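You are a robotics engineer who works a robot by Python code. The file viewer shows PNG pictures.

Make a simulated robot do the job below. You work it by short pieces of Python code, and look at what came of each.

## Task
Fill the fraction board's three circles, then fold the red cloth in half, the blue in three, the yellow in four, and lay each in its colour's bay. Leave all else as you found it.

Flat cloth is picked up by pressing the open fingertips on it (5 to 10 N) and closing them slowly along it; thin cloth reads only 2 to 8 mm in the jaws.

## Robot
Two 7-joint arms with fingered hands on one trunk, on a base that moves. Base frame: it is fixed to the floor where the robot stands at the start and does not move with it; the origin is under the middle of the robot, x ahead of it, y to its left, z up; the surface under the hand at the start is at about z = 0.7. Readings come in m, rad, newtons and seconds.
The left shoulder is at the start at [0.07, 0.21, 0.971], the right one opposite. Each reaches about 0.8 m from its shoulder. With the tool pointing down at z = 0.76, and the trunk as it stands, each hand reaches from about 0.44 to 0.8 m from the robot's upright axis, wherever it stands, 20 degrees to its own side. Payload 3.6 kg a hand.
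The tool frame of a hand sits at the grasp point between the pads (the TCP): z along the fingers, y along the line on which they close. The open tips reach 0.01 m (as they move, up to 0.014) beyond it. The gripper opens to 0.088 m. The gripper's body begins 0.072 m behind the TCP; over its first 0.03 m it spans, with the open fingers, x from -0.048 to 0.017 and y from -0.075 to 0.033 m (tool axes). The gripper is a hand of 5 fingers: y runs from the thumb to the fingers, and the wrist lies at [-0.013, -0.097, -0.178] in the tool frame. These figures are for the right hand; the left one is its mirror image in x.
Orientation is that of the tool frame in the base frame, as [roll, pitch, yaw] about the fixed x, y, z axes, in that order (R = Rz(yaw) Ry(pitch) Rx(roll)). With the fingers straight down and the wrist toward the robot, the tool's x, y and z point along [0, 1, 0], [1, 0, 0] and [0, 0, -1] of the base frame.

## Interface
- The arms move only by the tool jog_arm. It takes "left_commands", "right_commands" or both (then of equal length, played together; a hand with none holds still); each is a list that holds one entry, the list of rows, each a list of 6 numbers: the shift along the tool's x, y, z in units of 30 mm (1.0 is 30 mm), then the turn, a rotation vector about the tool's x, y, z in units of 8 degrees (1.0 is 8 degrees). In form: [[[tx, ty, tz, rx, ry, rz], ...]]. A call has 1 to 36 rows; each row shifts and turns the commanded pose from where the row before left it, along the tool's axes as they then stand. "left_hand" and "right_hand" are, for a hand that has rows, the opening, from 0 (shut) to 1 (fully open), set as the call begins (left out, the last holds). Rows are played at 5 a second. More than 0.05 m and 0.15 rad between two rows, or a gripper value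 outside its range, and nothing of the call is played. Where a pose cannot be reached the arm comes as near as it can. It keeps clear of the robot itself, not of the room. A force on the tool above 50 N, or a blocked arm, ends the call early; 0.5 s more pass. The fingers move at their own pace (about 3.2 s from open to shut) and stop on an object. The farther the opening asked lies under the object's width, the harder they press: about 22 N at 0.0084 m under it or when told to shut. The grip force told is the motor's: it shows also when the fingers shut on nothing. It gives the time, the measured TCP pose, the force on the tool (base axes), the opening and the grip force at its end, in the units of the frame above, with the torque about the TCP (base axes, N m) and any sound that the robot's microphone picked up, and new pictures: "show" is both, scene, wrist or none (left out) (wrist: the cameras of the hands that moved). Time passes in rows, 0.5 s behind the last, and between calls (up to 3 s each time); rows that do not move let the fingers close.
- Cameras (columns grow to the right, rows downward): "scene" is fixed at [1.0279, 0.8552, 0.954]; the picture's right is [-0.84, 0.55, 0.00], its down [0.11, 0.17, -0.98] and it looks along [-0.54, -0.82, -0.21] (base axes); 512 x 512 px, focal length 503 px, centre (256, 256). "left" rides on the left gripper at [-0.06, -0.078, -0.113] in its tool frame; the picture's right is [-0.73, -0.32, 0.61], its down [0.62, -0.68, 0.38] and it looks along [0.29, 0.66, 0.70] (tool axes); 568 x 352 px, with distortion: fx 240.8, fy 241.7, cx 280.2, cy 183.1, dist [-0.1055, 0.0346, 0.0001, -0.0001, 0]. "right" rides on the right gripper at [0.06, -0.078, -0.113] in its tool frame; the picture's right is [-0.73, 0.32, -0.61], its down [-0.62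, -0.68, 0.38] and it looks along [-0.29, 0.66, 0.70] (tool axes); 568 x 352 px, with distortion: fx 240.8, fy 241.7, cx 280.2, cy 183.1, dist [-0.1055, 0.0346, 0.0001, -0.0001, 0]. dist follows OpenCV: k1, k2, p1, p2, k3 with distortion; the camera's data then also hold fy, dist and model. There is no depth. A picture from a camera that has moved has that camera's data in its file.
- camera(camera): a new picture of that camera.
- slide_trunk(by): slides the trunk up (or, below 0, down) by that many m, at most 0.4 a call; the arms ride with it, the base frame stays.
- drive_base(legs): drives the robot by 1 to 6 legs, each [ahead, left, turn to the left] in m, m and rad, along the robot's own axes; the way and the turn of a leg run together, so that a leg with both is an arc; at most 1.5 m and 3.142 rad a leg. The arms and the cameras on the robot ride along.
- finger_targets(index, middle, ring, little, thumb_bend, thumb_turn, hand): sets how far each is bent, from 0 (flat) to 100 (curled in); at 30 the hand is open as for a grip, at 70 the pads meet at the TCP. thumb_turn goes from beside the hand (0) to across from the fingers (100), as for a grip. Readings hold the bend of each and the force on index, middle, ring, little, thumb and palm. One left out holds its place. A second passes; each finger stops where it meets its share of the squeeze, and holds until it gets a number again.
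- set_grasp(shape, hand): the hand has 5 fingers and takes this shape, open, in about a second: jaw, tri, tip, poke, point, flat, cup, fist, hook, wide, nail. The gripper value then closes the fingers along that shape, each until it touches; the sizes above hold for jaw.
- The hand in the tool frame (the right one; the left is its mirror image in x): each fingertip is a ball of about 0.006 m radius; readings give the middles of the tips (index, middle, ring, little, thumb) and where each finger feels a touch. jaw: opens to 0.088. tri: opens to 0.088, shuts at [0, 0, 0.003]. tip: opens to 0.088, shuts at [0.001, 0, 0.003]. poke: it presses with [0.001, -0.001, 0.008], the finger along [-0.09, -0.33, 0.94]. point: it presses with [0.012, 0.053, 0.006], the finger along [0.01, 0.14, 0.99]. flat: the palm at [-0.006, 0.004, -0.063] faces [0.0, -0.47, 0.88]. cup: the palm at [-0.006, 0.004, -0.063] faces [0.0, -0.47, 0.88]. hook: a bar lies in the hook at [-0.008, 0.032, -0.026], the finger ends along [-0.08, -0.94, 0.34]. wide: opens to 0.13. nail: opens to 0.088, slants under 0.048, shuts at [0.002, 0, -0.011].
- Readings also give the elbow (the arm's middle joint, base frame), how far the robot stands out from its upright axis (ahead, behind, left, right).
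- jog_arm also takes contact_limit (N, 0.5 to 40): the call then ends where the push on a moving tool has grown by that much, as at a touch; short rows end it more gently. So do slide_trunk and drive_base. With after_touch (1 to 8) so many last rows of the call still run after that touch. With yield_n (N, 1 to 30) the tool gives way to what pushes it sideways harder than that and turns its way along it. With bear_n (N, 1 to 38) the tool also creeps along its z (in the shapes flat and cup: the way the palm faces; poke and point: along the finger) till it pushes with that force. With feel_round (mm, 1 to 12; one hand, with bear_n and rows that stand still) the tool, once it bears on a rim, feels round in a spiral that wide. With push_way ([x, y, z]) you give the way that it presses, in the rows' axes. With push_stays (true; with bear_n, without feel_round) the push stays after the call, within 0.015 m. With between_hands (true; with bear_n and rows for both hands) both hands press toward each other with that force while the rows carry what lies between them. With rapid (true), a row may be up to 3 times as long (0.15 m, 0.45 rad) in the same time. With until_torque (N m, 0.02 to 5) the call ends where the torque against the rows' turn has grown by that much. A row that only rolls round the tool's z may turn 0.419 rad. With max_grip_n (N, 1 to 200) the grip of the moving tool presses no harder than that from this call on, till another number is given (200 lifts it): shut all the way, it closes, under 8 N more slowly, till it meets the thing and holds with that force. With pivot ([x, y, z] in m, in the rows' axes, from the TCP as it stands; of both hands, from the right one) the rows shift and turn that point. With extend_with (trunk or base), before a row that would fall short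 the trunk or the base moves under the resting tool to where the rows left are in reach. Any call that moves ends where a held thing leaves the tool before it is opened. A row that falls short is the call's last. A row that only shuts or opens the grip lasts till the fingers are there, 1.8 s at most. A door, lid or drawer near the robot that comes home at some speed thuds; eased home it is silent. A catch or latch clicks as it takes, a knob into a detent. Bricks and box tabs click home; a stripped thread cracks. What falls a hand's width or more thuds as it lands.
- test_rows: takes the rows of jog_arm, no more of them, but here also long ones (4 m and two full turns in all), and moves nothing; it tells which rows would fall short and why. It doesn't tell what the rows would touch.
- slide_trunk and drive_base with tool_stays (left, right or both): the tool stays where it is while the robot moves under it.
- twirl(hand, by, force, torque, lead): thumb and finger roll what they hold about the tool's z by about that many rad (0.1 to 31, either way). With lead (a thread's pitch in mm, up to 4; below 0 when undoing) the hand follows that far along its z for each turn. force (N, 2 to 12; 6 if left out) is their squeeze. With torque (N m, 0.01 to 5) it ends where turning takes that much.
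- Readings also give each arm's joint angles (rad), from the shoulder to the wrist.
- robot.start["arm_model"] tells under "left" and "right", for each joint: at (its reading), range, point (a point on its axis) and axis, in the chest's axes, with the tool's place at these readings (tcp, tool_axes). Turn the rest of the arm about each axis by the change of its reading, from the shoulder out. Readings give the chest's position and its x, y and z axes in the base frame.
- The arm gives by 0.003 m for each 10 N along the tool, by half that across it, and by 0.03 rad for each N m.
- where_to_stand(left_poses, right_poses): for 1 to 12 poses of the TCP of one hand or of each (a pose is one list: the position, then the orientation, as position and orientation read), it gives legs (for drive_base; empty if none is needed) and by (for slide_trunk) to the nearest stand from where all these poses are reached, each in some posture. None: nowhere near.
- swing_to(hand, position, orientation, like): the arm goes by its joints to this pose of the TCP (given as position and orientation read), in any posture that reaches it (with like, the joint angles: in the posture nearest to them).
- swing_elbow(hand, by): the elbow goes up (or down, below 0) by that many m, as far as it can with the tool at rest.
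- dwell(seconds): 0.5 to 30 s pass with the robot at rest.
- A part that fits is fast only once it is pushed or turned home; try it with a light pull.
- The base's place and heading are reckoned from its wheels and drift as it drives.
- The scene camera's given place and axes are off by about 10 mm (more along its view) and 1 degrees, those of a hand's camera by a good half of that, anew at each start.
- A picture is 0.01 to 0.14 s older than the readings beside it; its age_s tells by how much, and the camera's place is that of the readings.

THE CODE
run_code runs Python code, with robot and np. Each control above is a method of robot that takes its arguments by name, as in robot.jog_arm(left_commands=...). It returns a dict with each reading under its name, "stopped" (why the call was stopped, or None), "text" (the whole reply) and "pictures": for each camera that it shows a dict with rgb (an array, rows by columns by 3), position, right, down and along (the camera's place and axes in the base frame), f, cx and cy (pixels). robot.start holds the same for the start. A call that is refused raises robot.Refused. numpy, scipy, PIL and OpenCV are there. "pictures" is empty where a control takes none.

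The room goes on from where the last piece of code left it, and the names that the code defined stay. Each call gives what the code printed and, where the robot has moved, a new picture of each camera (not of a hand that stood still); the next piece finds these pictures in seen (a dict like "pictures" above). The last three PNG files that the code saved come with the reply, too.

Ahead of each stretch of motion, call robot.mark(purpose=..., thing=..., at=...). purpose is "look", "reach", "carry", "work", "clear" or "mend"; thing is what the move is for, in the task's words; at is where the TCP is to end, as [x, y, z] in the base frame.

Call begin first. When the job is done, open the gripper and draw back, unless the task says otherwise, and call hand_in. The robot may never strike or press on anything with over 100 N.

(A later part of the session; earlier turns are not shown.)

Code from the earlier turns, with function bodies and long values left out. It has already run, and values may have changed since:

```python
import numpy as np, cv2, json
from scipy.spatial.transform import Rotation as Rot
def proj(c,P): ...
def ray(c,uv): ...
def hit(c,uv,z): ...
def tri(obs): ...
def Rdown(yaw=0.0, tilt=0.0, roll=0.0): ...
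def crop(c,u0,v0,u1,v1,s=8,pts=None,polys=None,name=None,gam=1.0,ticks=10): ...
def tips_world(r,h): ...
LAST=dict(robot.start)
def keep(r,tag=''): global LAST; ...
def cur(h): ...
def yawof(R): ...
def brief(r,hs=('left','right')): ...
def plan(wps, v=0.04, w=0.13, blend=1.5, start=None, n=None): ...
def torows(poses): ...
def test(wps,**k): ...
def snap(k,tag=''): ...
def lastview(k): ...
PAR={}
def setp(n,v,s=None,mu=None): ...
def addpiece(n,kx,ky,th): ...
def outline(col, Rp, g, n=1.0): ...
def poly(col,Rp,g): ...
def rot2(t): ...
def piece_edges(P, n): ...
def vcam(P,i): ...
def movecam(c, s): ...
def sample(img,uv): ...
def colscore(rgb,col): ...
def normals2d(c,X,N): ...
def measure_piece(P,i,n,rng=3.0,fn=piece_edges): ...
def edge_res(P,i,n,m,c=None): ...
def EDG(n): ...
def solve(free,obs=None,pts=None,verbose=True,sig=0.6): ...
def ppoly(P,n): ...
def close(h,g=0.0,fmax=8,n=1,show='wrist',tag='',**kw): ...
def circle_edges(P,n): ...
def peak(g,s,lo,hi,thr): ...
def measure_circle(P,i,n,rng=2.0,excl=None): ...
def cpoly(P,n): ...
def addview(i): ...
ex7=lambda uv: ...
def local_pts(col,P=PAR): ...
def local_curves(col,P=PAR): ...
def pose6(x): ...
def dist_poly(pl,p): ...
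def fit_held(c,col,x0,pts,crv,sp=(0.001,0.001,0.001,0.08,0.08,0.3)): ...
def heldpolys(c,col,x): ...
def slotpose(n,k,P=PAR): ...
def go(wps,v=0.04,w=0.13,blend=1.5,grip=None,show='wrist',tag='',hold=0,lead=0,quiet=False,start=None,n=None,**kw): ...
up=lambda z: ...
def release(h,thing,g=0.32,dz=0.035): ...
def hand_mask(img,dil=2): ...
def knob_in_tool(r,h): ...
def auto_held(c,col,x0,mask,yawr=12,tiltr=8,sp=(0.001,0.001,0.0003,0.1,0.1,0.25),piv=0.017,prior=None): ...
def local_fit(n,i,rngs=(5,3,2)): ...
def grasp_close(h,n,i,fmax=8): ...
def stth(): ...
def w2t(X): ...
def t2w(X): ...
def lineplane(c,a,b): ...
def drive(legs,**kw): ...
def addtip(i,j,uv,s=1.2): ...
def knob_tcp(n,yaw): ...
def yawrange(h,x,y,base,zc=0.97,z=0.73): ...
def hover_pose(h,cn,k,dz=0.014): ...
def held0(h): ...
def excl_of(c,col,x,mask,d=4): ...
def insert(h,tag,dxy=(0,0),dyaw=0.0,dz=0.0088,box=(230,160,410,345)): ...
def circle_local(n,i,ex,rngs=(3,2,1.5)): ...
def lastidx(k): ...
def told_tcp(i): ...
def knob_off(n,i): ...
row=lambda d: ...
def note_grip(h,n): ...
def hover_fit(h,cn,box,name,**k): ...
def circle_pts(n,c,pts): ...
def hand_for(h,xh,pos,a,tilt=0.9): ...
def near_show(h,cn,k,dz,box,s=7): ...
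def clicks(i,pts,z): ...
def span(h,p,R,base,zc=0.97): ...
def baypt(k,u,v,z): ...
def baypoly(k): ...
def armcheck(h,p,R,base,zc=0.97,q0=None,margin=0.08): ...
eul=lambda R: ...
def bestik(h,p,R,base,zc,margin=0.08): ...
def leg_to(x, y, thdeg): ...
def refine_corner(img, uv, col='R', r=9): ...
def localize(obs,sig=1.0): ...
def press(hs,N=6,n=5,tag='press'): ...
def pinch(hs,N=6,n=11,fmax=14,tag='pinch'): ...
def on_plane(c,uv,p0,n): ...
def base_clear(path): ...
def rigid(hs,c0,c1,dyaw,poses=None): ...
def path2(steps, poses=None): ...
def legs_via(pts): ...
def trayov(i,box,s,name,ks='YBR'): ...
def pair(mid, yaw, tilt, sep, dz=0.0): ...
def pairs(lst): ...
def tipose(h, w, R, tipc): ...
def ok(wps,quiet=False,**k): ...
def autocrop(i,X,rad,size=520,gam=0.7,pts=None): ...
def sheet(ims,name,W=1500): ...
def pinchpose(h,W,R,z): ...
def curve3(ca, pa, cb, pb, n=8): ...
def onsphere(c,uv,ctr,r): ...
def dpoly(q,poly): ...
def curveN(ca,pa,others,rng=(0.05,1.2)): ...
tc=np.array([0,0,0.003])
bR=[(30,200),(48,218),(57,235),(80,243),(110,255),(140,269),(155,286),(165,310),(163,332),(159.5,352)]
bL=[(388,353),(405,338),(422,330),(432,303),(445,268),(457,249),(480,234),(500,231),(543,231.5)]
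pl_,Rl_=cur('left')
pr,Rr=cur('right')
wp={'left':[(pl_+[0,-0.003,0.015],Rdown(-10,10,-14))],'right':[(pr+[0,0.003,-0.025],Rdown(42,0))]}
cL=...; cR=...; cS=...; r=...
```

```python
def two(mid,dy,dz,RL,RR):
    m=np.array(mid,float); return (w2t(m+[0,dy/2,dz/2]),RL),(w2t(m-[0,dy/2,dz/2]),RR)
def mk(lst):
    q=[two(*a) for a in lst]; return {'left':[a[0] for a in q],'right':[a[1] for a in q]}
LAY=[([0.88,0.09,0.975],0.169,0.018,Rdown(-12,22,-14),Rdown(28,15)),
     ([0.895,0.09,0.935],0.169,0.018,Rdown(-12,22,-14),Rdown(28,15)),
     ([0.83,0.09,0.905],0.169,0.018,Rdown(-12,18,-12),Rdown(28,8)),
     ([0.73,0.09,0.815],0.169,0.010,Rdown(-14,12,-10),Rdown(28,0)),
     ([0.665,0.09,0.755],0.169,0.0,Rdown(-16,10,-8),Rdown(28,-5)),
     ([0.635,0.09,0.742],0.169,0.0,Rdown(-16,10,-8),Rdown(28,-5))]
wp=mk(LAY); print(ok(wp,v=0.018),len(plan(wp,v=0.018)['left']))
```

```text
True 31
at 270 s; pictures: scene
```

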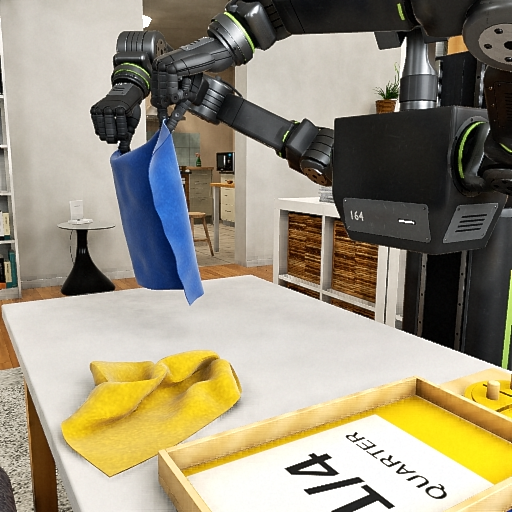

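```python
robot.mark(purpose='work',thing='blue cloth',at=list(wp['right'][-1][0]))
r=go(mk(LAY[:4]),v=[0.025,0.015,0.015,0.015],show='both',tag='lay1')
```

```text
t=276.1 stopped=None
 left p=[0.7248 0.1722 0.8207] yaw=-16.0 zax=[ 0.152 -0.217 -0.964] F=[ 0.3 -0.1 -0.1] w=0.0000 gf=12.7 ff=[0.0, 0.0, 0.0, 0.0, 0.0, 0.0]
 right p=[0.725  0.0036 0.8097] yaw=28.1 zax=[ 0.001  0.001 -1.   ] F=[-0.3  0.7 -0.4] w=0.0000 gf=3.3 ff=[0.0, 0.0, 0.0, 0.0, 0.0, 0.0]
  | left joints allow a turn about the tool's z of: [0.873, -2.094]
  | right joints allow a turn about the tool's z of: [1.92, -1.745]
at 276 s; pictures: scene, right, left
```

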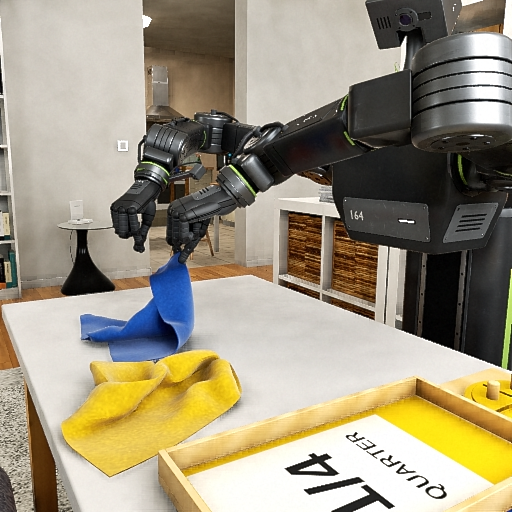

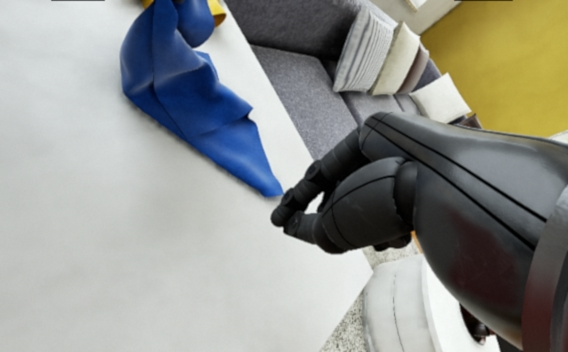

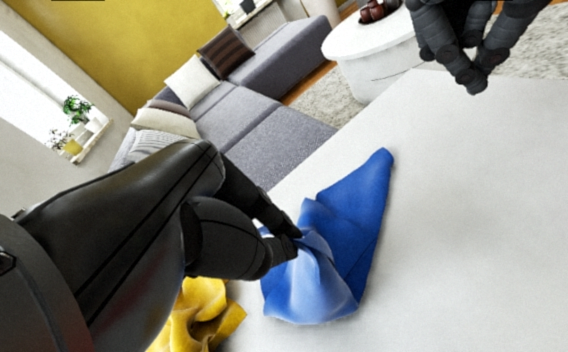

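```python
cS,cL,cR=[vcam(PAR,lastidx(k)) for k in('scene','left','right')]
crop(cS,70,235,210,370,7,gam=0.6,name='a.png'); crop(cL,245,135,410,335,5,gam=0.5,name='b.png'); crop(cR,110,0,300,210,5,gam=0.45,name='c.png');
print(LAST['right_fingertips'],LAST['left_fingertips'])
```

```text
[[0.0052, -0.0021, 0.0022], [-0.0077, -0.004, -0.0424], [-0.0205, -0.0062, -0.0487], [-0.0308, -0.0061, -0.0539], [-0.0056, 0.0, 0.0]] [[-0.0019, 0.0019, 0.003], [0.0074, -0.0023, -0.0485], [0.0206, -0.0043, -0.0549], [0.0316, -0.0043, -0.0589], [0.0038, -0.0022, 0.0015]]
at 276 s; pictures: a.png, b.png, c.png
```

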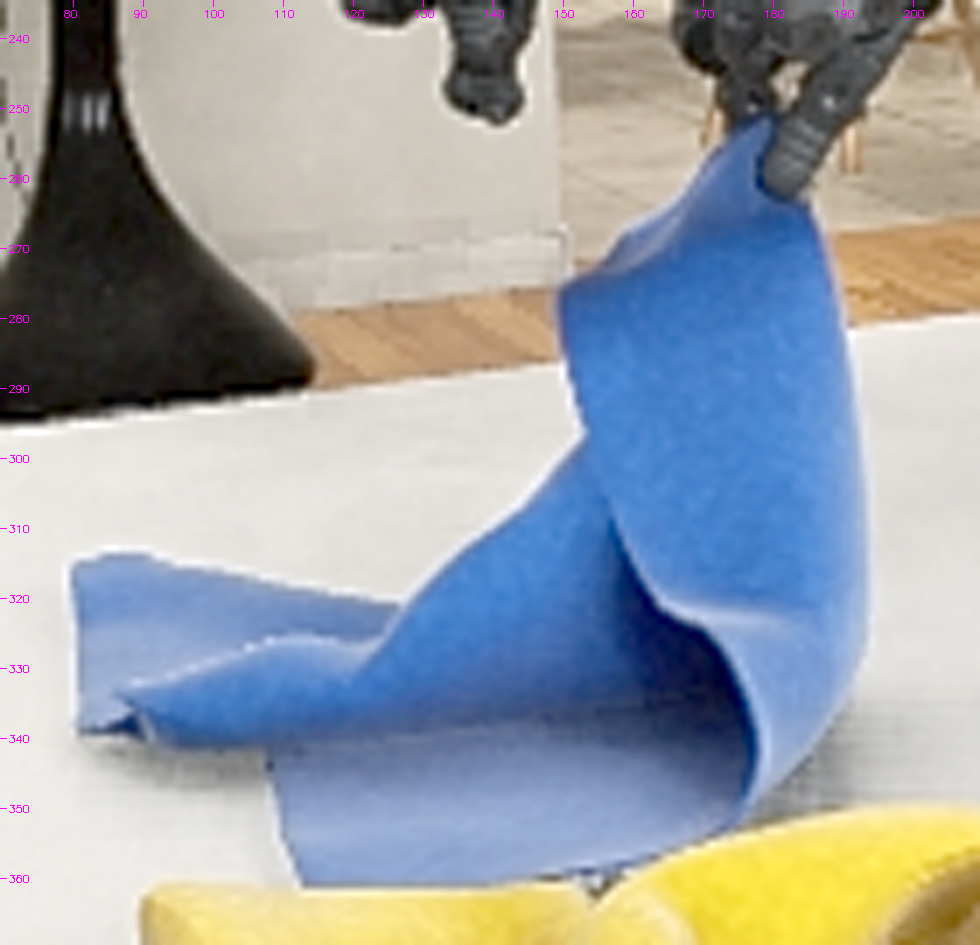

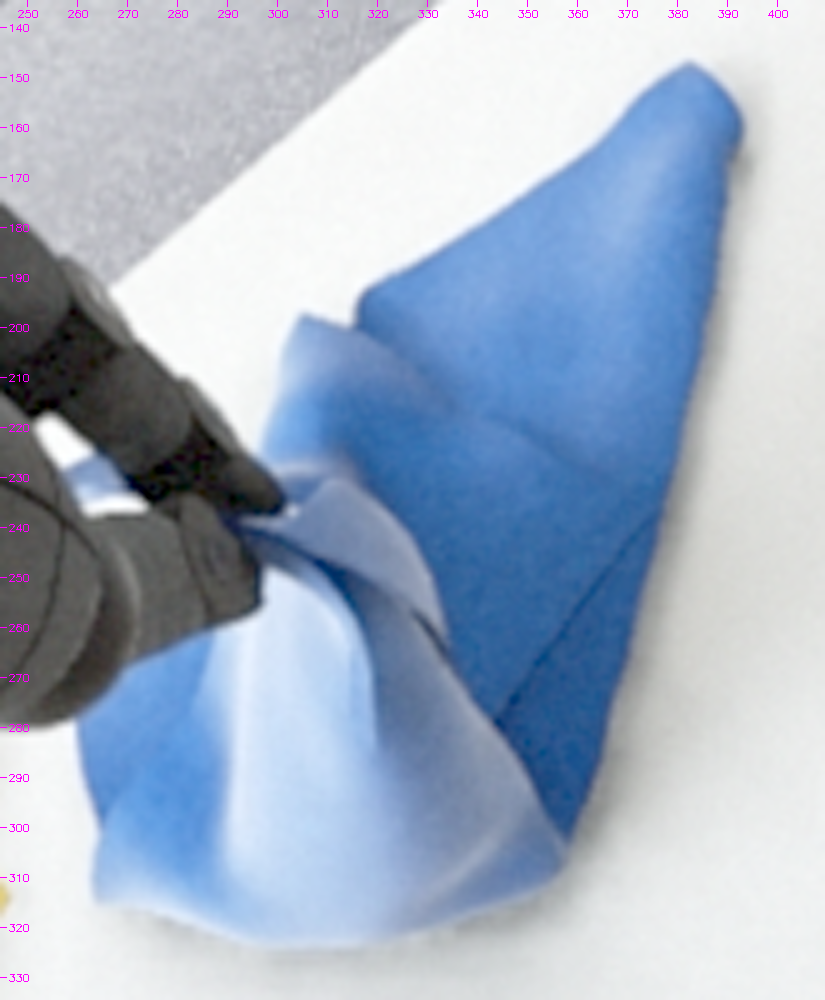

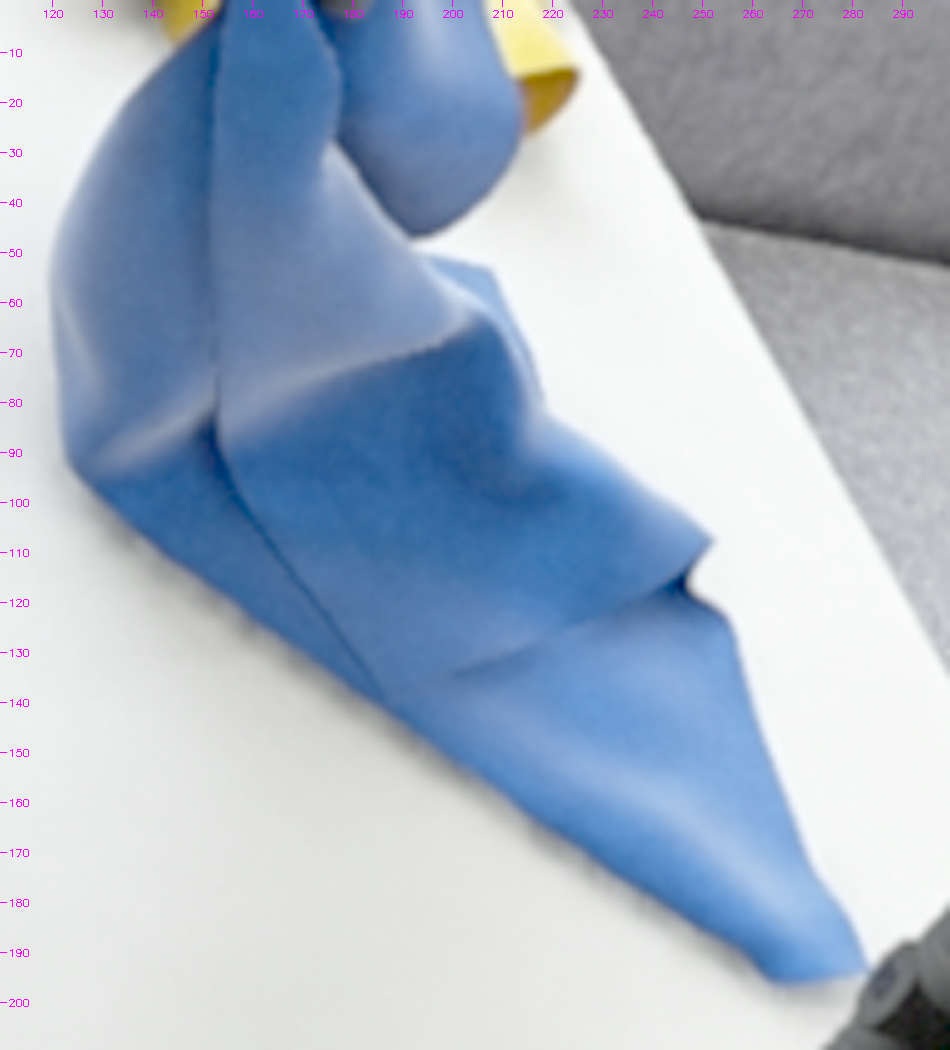

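```python
for n,o in {'C':[(cL,(376,237)),(cR,(188,138))],'touch':[(cL,(345,280)),(cR,(153,85))],'tip':[(cL,(382,147)),(cR,(283,193)),(cS,(80,315))],'z':[(cL,(305,197.5)),(cR,(252,107.5)),(cS,(87,334))]}.items(): print(n,*tri(o))
robot.mark(purpose='mend',thing='blue cloth',at=list(w2t([0.75,0.085,0.935])))
keep(robot.set_grasp(shape='tri',hand='right'))
wp={'left':[(w2t([0.745,0.135,0.885]),Rdown(-16,10,-10)),(w2t([0.755,0.085,0.935]),Rdown(-16,10,-10))],
    'right':[(w2t([0.69,-0.04,0.815]),Rdown(25,10)),(w2t([0.665,-0.06,0.81]),Rdown(20,22))]}
if ok(wp,v=0.015):
    r=go(wp,v=0.015,grip={'right':0.35},show='both',tag='liftD2'); print(r['left_fingertips'][0],r['left_fingertips'][4])
    cS,cL,cR=[vcam(PAR,lastidx(k)) for k in('scene','left','right')]
    crop(cS,60,150,210,370,5,gam=0.6,name='a.png'); crop(cL,245,135,430,352,4,gam=0.5,name='b.png'); crop(cR,60,0,300,210,4,gam=0.45,name='c.png')
```

```text
C [0.7563 0.1187 0.7112] [array([-1. , -1.1]), array([-1.3,  0.5])]
touch [0.7357 0.168  0.7316] [array([-1.5, -1.9]), array([-2.1,  0.6])]
tip [0.8406 0.0244 0.7089] [array([-0.8,  0.1]), array([0.7, 0.6]), array([0.6, 0.2])]
z [0.8608 0.1409 0.7153] [array([-0.6,  0.5]), array([0.3, 0.8]), array([ 0.2, -0.3])]
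t=280.8 stopped=None
 left p=[0.7499 0.0834 0.9354] yaw=-17.6 zax=[ 0.122 -0.215 -0.969] F=[ 0.2  0.  -0.4] w=0.0000 gf=12.5 ff=[0.1, 0.0, 0.0, 0.0, 0.0, 0.0]
 right p=[ 0.6598 -0.0622  0.8101] yaw=19.9 zax=[ 0.348  0.124 -0.929] F=[-0.4  1.2 -0.6] w=0.0311 gf=0.0 ff=[0.1, 0.0, 0.0, 0.0, 0.0, 0.1]
  | left joints allow a turn about the tool's z of: [1.92, -1.047]
  | right joints allow a turn about the tool's z of: [0.175, -2.967]
[-0.0019, 0.0019, 0.003] [0.0038, -0.0022, 0.0015]
at 281 s; pictures: scene, right, left, a.png, b.png, c.png
```

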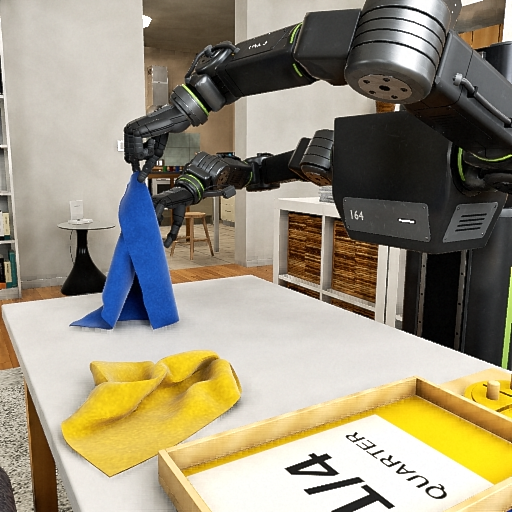

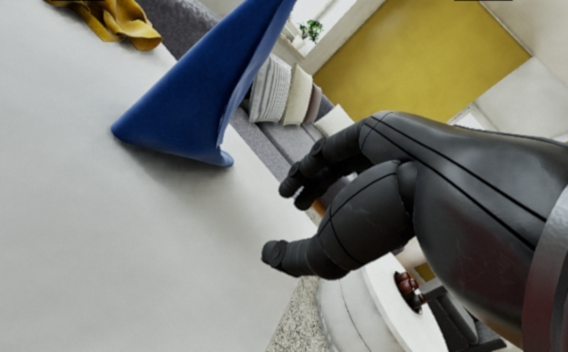

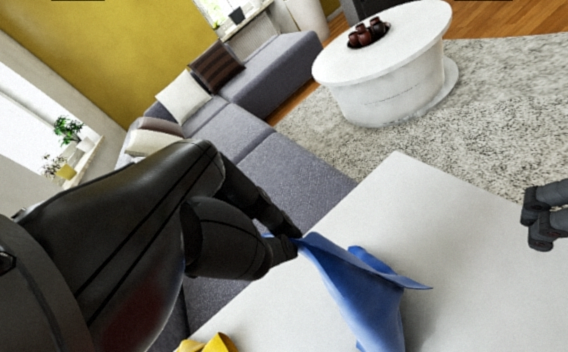

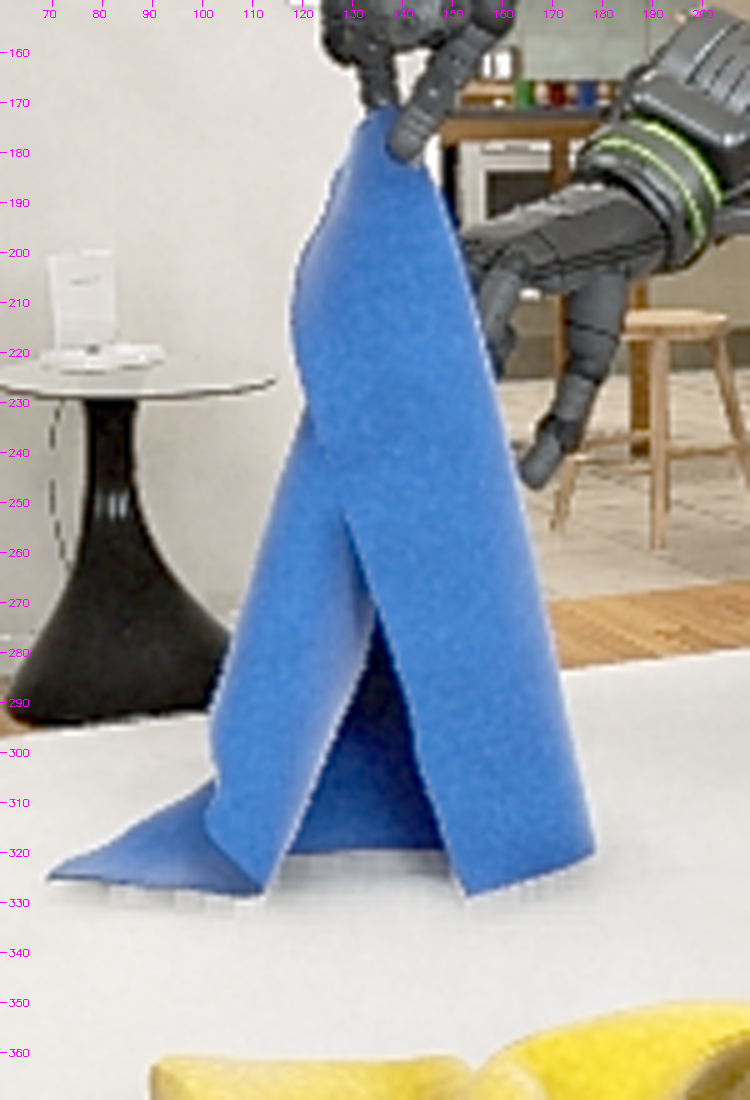

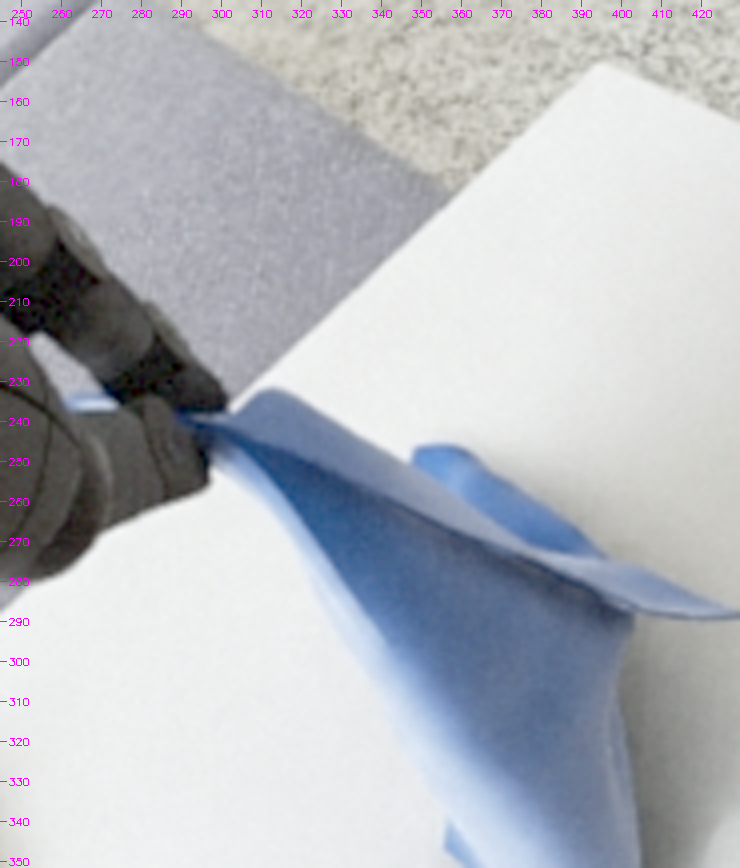

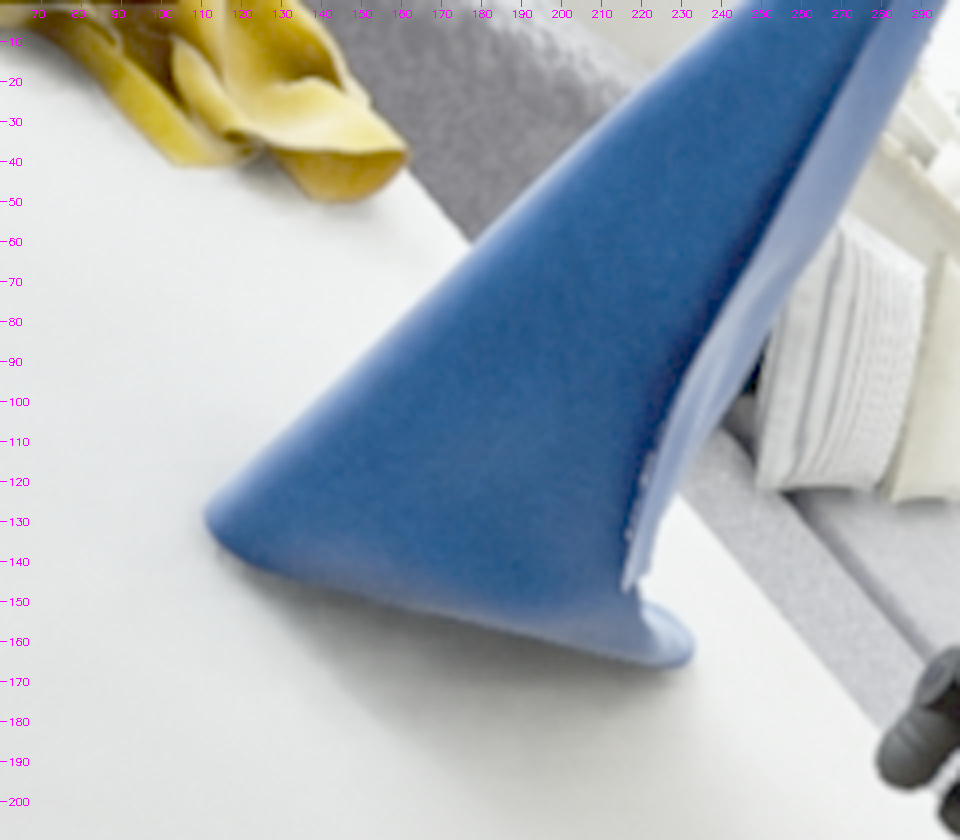

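```python
im=crop(cL,370,255,450,310,10,gam=0.5,name='a.png')
print('C',*tri([(cL,(433,288.5)),(cR,(216.5,147))]))
topR=[(216.5,147),(218,135),(223,115),(230,92),(245,64),(262,33),(279,3)]; topL=[(433,288.5),(415,289),(400,286),(378,275),(350,262),(325,250),(300,241)]
print(curveN(cL,topL,[(cR,topR)],(0.1,0.45)))
print(curveN(cL,[(433,288.5),(420,283),(405,276),(390,273)],[(cR,[(216.5,147),(221,143),(225,128),(232,115),(248,87)])],(0.2,0.45)))
print('right cam',cR['position'],'left cam',cL['position'])
print('bottom fold',*tri([(cL,(349,250)),(cR,(225,151))]), hit(cR,(233,162),0.71),hit(cR,(111,130),0.71))
```

```text
C [0.723  0.0243 0.7735] [array([ 0.1, -0.6]), array([-0.6, -0.3])]
[[0.698  0.0433 0.8777 0.0247]
 [0.7262 0.0403 0.8004 0.0051]
 [0.7273 0.0505 0.8305 0.0093]
 [0.7793 0.0499 0.7497 0.0252]
 [0.7401 0.0677 0.8926 1.9539]
 [0.7586 0.0744 0.8955 6.1534]
 [0.779  0.0838 0.8973 7.7378]]
[[0.7228 0.0247 0.7732 1.3791]
 [0.7293 0.0316 0.791  0.0103]
 [0.7358 0.039  0.813  0.0274]
 [0.7517 0.0445 0.8003 0.002 ]]
right cam [ 0.5391 -0.0448  0.8791] left cam [0.6581 0.0731 1.046 ]
bottom fold [0.8502 0.0529 0.7099] [array([-0.5,  2.7]), array([2.6, 1. ])] [0.8425 0.0346 0.71  ] [0.7001 0.1082 0.71  ]
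at 281 s; pictures: a.png
```

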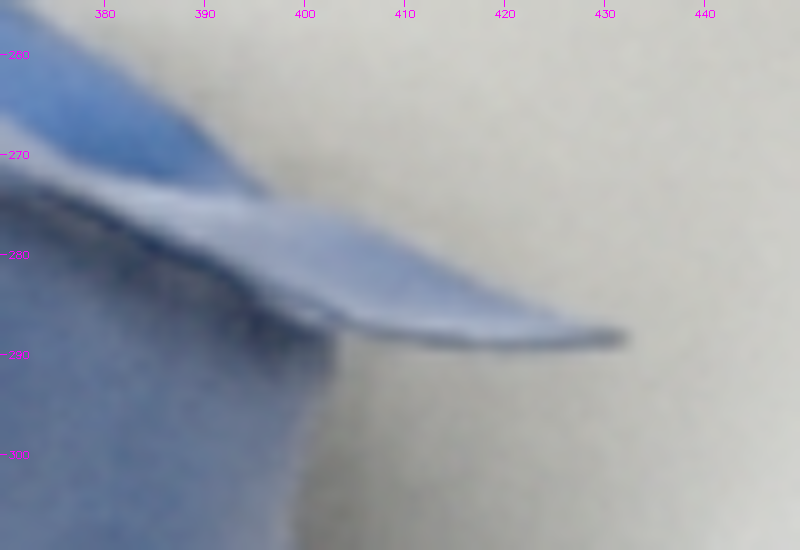

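```python
def unit(v): v=np.asarray(v,float); return v/np.linalg.norm(v)
Cc=np.array([0.723,0.0243,0.7735]); nrm=unit([0.47,-0.84,0.27]); et=unit([0.1,0.45,0.88]); et=unit(et-nrm*(et@nrm)); es=np.cross(et,nrm); print(et,es)
Cg=Cc+0.020*et+0.015*es
def Rgrasp(a,b=0):
    a=np.radians(a); z=np.cos(a)*es-np.sin(a)*et; x=np.cos(a)*et+np.sin(a)*es
    return Rot.from_euler('z',b,degrees=True).as_matrix()@np.stack([x,nrm,z],1)
for a,b in [(10,0),(20,0),(30,0),(20,15),(30,15),(20,30),(40,15)]:
    Rq=Rgrasp(a,b); wq={'right':[(tipose('right',Cg-0.045*Rq[:,2],Rq,tc),Rq),(tipose('right',Cg,Rq,tc),Rq)]}
    q,e,Wp=armcheck('right',wq['right'][-1][0],Rq,(0.234,0.228,0.3),0.97,np.array(LAST['right_joint angles']))
    print(a,b,ok(wq,quiet=False),round(e,4),q.round(2),'elbow',Wp[3].round(2))
print(LAST['right_elbow'],LAST['right_joint angles'])
```

```text
[0.1455 0.3756 0.9153] [ 0.8705  0.391  -0.2989]
NOT OK 14 right hand would fall short: row 4, 5, 6, 7, 8, 9, 10, 11 (row 4: joint 4 at its end (1 is at the shoulder); short by 0.008 m and 0.122 rad; another posture of the arm reaches the last pose; with extend_with the robot looks for a place from which the rows are in reach)
right fingertips at the last pose, as now bent (base frame): [[0.746, 0.021, 0.8], [0.742, 0.015, 0.788], [0.684, 0.016, 0.791], [0.676, 0.01, 0.784],
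10 0 False 0.0001 [ 0.09  0.59 -0.49  2.4  -0.52 -1.31  2.01] elbow [ 0.35 -0.14  0.71]
NOT OK 14 right hand would fall short: row 3, 4, 5, 6, 7, 8, 9, 10, 11, 12 (row 3: joint 4 at its end (1 is at the shoulder); short by 0.004 m and 0.052 rad; another posture of the arm reaches the last pose; with extend_with the robot looks for a place from which the rows are in reach)
right fingertips at the last pose, as now bent (base frame): [[0.747, 0.021, 0.799], [0.741, 0.015, 0.788], [0.684, 0.019, 0.799], [0.675, 0.01
20 0 False 0.0 [ 0.03  0.13 -0.26  2.4  -0.53 -1.32  1.42] elbow [ 0.34 -0.02  0.67]
NOT OK 13 right hand would fall short: row 3, 4, 5, 6, 7, 8, 9, 10, 11 (row 3: joint 4 at its end (1 is at the shoulder); short by 0.008 m and 0.105 rad; another posture of the arm reaches the last pose; with extend_with the robot looks for a place from which the rows are in reach)
right fingertips at the last pose, as now bent (base frame): [[0.747, 0.022, 0.798], [0.74, 0.014, 0.789], [0.686, 0.022, 0.808], [0.675, 0.017, 0.
30 0 False 0.06 [ 2.17  0.81 -2.49  2.32  0.5  -1.33  2.92] elbow [ 0.5  -0.19  1.08]
NOT OK 12 right hand would fall short: row 4, 5, 6, 7, 8, 9 (row 4: joint 4 at its end (1 is at the shoulder); short by 0.004 m and 0.052 rad; another posture of the arm reaches the last pose; with extend_with the robot looks for a place from which the rows are in reach)
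right fingertips at the last pose, as now bent (base frame): [[0.75, 0.025, 0.799], [0.746, 0.017, 0.788], [0.69, 0.006, 0.799], [0.682, -0.001, 0.795], [0.71
20 15 False 0.0003 [ 0.97  1.16 -1.39  2.43 -0.12 -1.33  2.49] elbow [ 0.43 -0.25  0.89]
NOT OK 12 right hand would fall short: row 4, 5, 6, 7, 8, 9, 10 (row 4: joint 4 at its end (1 is at the shoulder); short by 0.01 m and 0.122 rad; another posture of the arm reaches the last pose; with extend_with the robot looks for a place from which the rows are in reach)
right fingertips at the last pose, as now bent (base frame): [[0.751, 0.026, 0.798], [0.745, 0.016, 0.789], [0.691, 0.01, 0.808], [0.682, 0.002, 0.805], [0
30 15 False 0.0159 [ 2.06  0.87 -2.49  2.39  0.21 -1.33  2.92] elbow [ 0.5  -0.21  1.05]
20 30 True 0.0001 [ 1.91  1.21 -2.41  2.37 -0.23 -0.93  2.82] elbow [ 0.43 -0.26  0.99]
NOT OK 12 right hand would fall short: row 3, 4, 5, 6, 7, 8, 9, 10 (row 3: joint 4 at its end (1 is at the shoulder); short by 0.006 m and 0.052 rad; another posture of the arm reaches the last pose; with extend_with the robot looks for a place from which the rows are in reach)
right fingertips at the last pose, as now bent (base frame): [[0.751, 0.026, 0.797], [0.744, 0.016, 0.79], [0.693, 0.015, 0.815], [0.684, 0.007, 0.815]
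40 15 False 0.0168 [ 2.16  0.77 -2.49  2.36  0.48 -1.33  2.79] elbow [ 0.51 -0.18  1.08]
[0.271, -0.286, 0.932] [2.087, 1.817, -2.155, 2.463, 0.96, -0.668, 0.555]
at 281 s; pictures: scene
```

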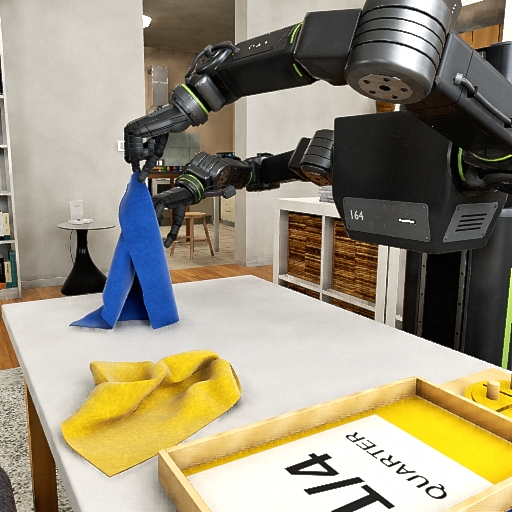

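```python
RC=Rgrasp(20,30)
robot.mark(purpose='reach',thing='blue cloth',at=list(w2t(Cg)))
wq={'right':[(tipose('right',Cg-0.045*RC[:,2],RC,tc),RC)]}
r=go(wq,v=0.02,grip={'right':0.38},show='both',tag='preC2'); print(r['right_elbow'],r['right_fingertips'])
snap('left'); cS,cL,cR=[vcam(PAR,lastidx(k)) for k in('scene','left','right')]
E=np.array([Cc,Cc+0.03*et,Cc+0.03*es,Cg])
sheet([crop(cL,360,220,520,352,5,gam=0.6,pts=proj(cL,E)),crop(cR,170,130,350,300,4,gam=0.6,pts=proj(cR,E))],'a.png',W=1700)
```

```text
t=283.4 stopped=None
 right p=[0.7069 0.007  0.8162] yaw=-11.4 zax=[ 0.545  0.592 -0.594] F=[-0.9  1.6 -1.9] w=0.0340 gf=0.1 ff=[0.0, 0.0, 0.0, 0.0, 0.0, 0.0]
  | right joints allow a turn about the tool's z of: [1.222, -0.698]
[0.361, -0.286, 0.966] [[0.0071, 0.0228, 0.0021], [-0.007, 0.0213, 0.0029], [-0.0214, -0.0062, -0.0459], [-0.0308, -0.0064, -0.0513], [0.0006, -0.0239, 0.0023]]
at 283 s; pictures: scene, right, a.png
```

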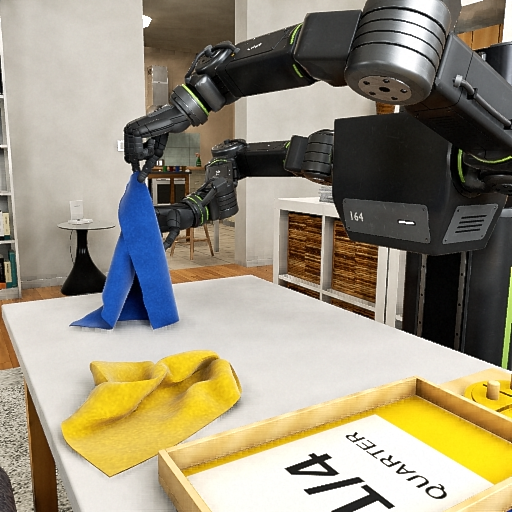

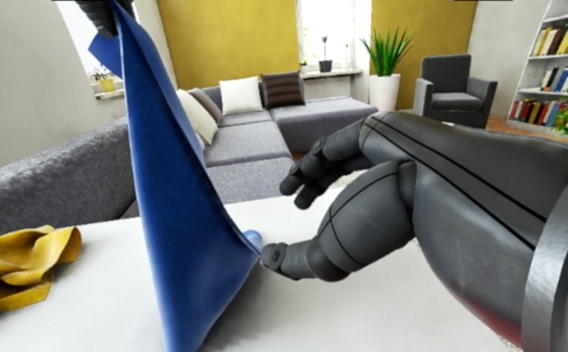

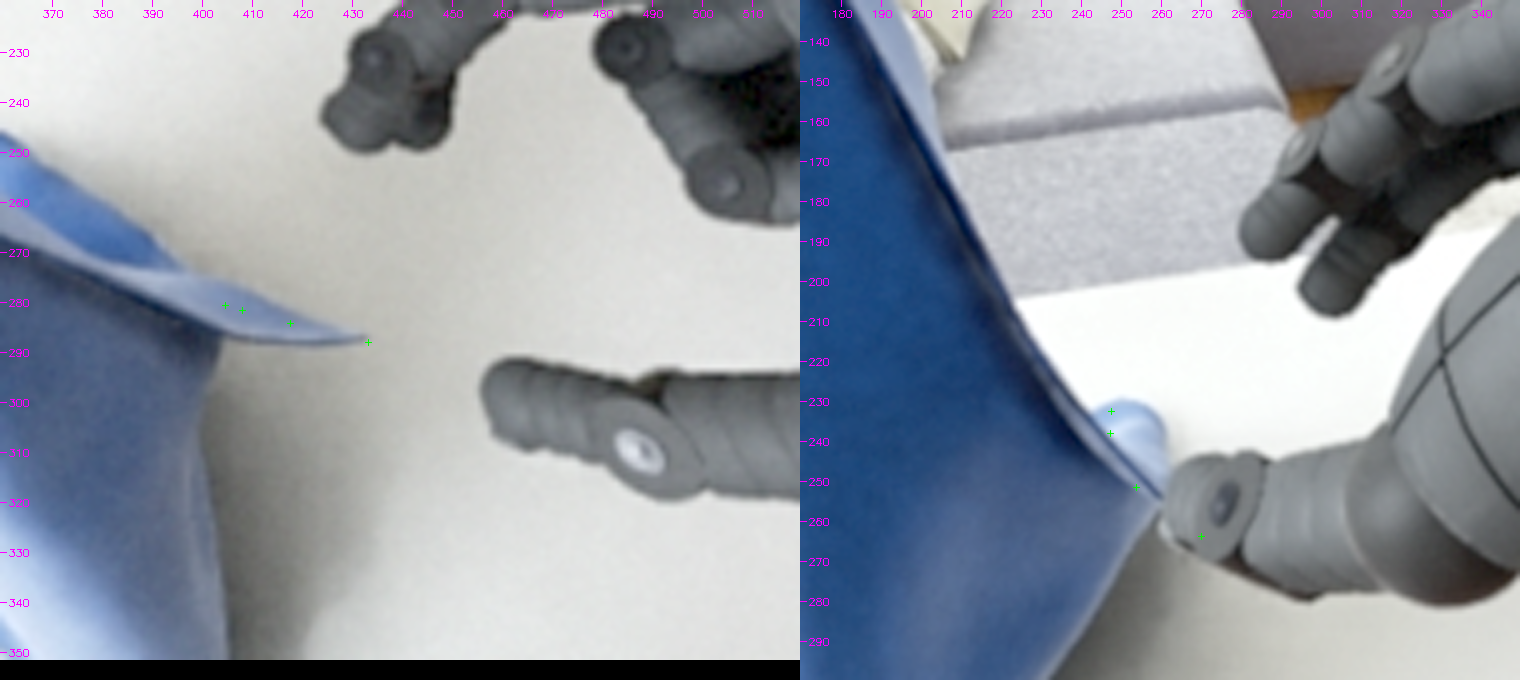

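```python
wq={'right':[(tipose('right',Cg,RC,tc),RC)]}
r=go(wq,v=0.01,show='wrist',tag='atC2'); snap('left')
cL,cR=[vcam(PAR,lastidx(k)) for k in('left','right')]
ims=[crop(cL,360,230,500,340,5,gam=0.6),crop(cR,220,150,360,300,4,gam=0.6)]
sheet(ims,'a.png',W=1700)
```

```text
t=285.2 stopped=None
 right p=[0.7328 0.0332 0.7892] yaw=-11.4 zax=[ 0.545  0.592 -0.594] F=[-1.1  1.9 -0.9] w=0.0340 gf=0.1 ff=[0.0, 0.0, 0.0, 0.1, 0.0, 0.0]
  | right joints allow a turn about the tool's z of: [1.222, -0.873]
at 285 s; pictures: scene, right, a.png
```

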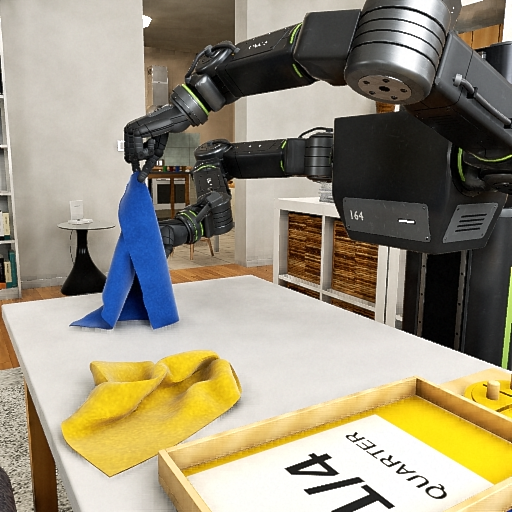

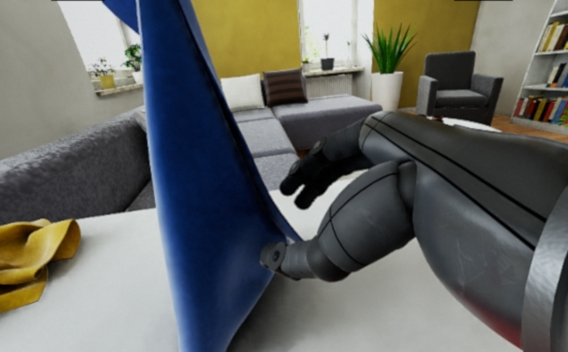

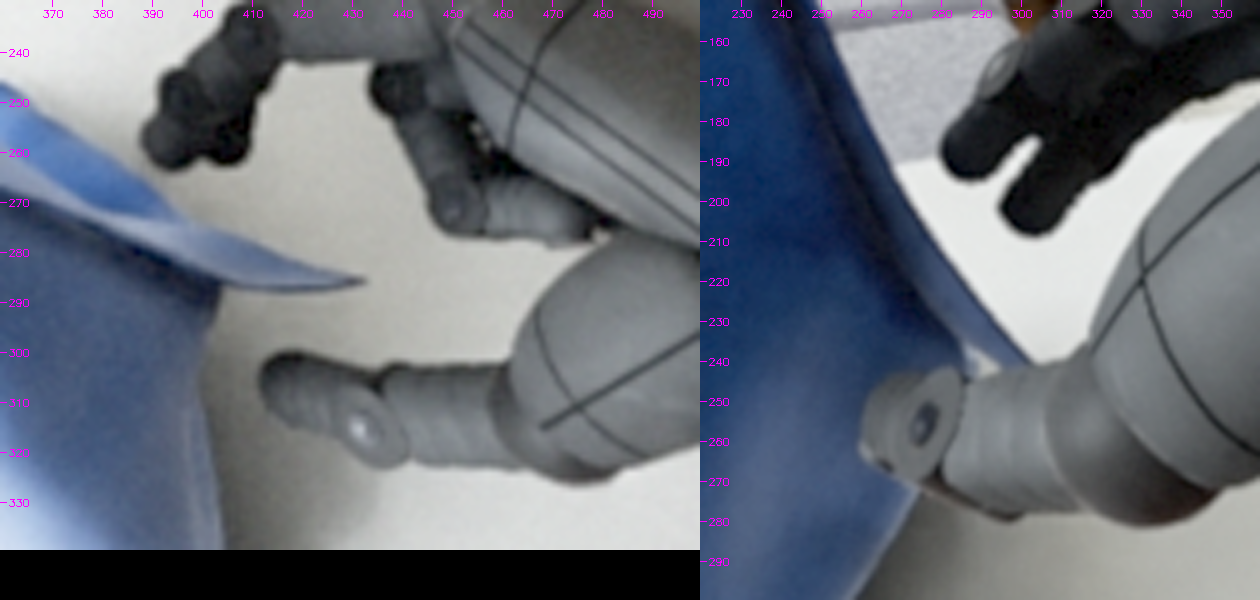

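```python
p,R=cur('right')
r=go({'right':[(p+0.002*es,R)]},v=0.002,blend=1.0,hold=6,grip={'right':0.0},max_grip_n=10,show='wrist',tag='nipC2'); print(r['right_fingertips'])
snap('left'); cL,cR=[vcam(PAR,lastidx(k)) for k in('left','right')]
ims=[crop(cL,360,230,500,340,5,gam=0.6),crop(cR,220,150,360,300,4,gam=0.6)]
wp={'left':[(w2t([0.757,0.125,0.955]),Rdown(-16,12,-10)),(w2t([0.76,0.175,0.975]),Rdown(-14,14,-12))],
    'right':[(w2t([0.745,0.015,0.86]),Rdown(0,25,18)),(w2t([0.76,0.015,0.975]),Rdown(18,14,4))]}
robot.mark(purpose='work',thing='blue cloth',at=list(wp['right'][-1][0]))
pl=plan(wp,v=0.016); print([round(np.linalg.norm(a[0]-b[0]),3) for a,b in zip(pl['left'],pl['right'])]); print(ok(wp,v=0.016)); sheet(ims,'a.png',W=1700)
```

```text
t=288.8 stopped=None
 right p=[0.734  0.0345 0.7886] yaw=-11.5 zax=[ 0.545  0.591 -0.595] F=[-0.9  2.4  0. ] w=0.0000 gf=9.3 ff=[0.0, 0.1, 0.0, 0.0, 0.0, 0.0]
  | right joints allow a turn about the tool's z of: [1.222, -0.873]
[[0.0093, 0.0017, 0.0027], [-0.0083, 0.0007, 0.0045], [-0.0208, -0.0032, -0.0545], [-0.0313, -0.0055, -0.0588], [0.0009, -0.0074, 0.0035]]
[np.float64(0.155), np.float64(0.154), np.float64(0.149), np.float64(0.146), np.float64(0.144), np.float64(0.144), np.float64(0.145), np.float64(0.143), np.float64(0.142), np.float64(0.142), np.float64(0.144), np.float64(0.148), np.float64(0.152), np.float64(0.158), np.float64(0.16)]
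True
at 289 s; pictures: scene, right, a.png
```

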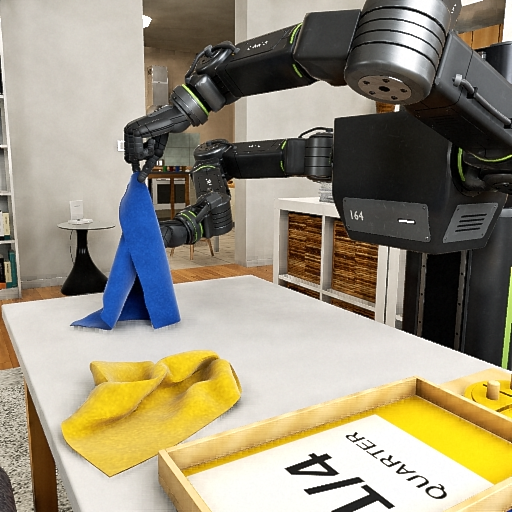

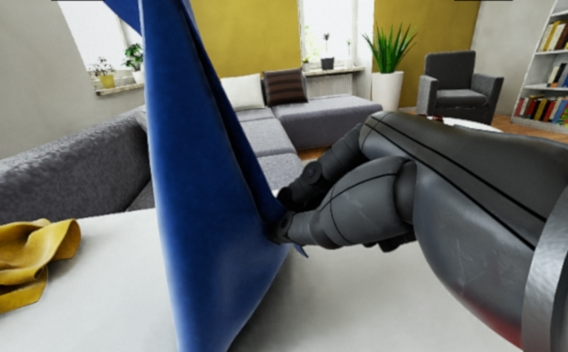

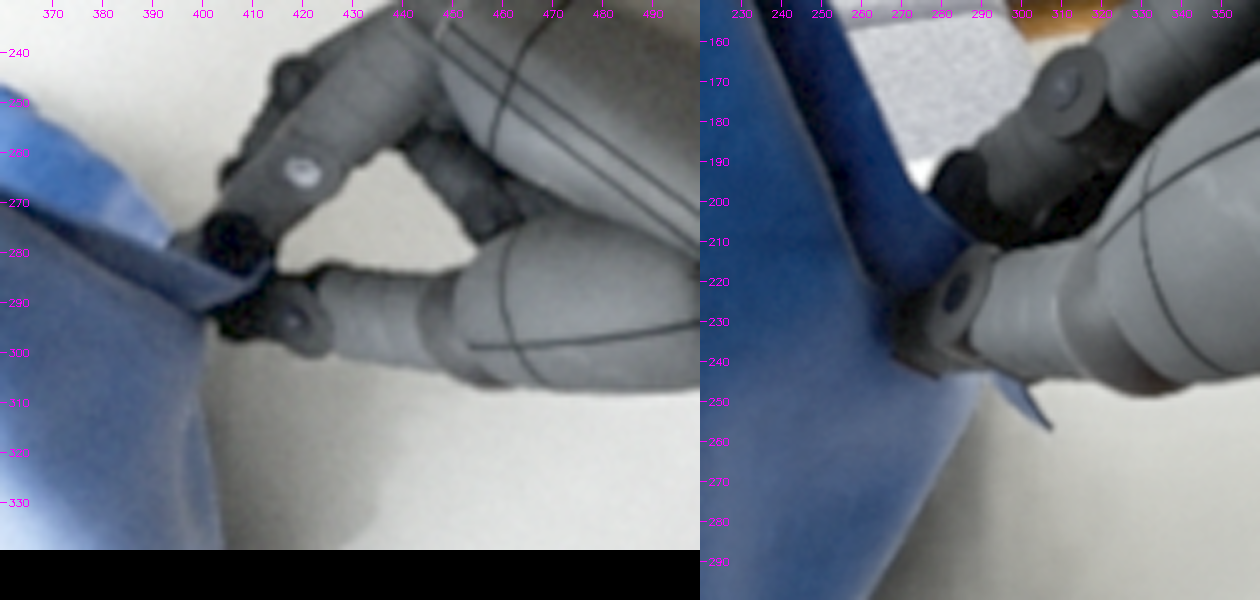

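```python
r=go(wp,v=0.016,hold=2,show='both',tag='hang4'); print(r['left_fingertips'][0],r['left_fingertips'][4],r['right_fingertips'])
cS,cL,cR=[vcam(PAR,lastidx(k)) for k in('scene','left','right')]
crop(cS,85,105,215,330,4,gam=0.6,name='a.png'); crop(cL,220,30,568,352,3,gam=0.5,name='b.png',ticks=20); crop(cR,0,0,330,352,3,gam=0.5,name='c.png',ticks=20);
```

```text
t=292.1 stopped=None
 left p=[0.7559 0.1721 0.9747] yaw=-17.1 zax=[ 0.174 -0.253 -0.952] F=[ 0.6 -2.4  0.1] w=0.0000 gf=12.2 ff=[0.0, 0.1, 0.1, 0.0, 0.0, 0.1]
 right p=[0.7559 0.0122 0.9745] yaw=18.6 zax=[ 0.206  0.144 -0.968] F=[-0.2  2.7 -1.1] w=0.0000 gf=10.2 ff=[0.1, 0.0, 0.0, 0.1, 0.1, 0.1]
  | left joints allow a turn about the tool's z of: [1.92, -1.571]
  | right joints allow a turn about the tool's z of: [1.745, -1.571]
[-0.0019, 0.0019, 0.003] [0.0038, -0.0022, 0.0015] [[0.0093, 0.0017, 0.0027], [-0.0082, 0.0001, 0.0048], [-0.0208, -0.0032, -0.0545], [-0.0313, -0.0055, -0.0588], [-0.0001, -0.0067, 0.004]]
at 292 s; pictures: scene, right, left, a.png, b.png, c.png
```

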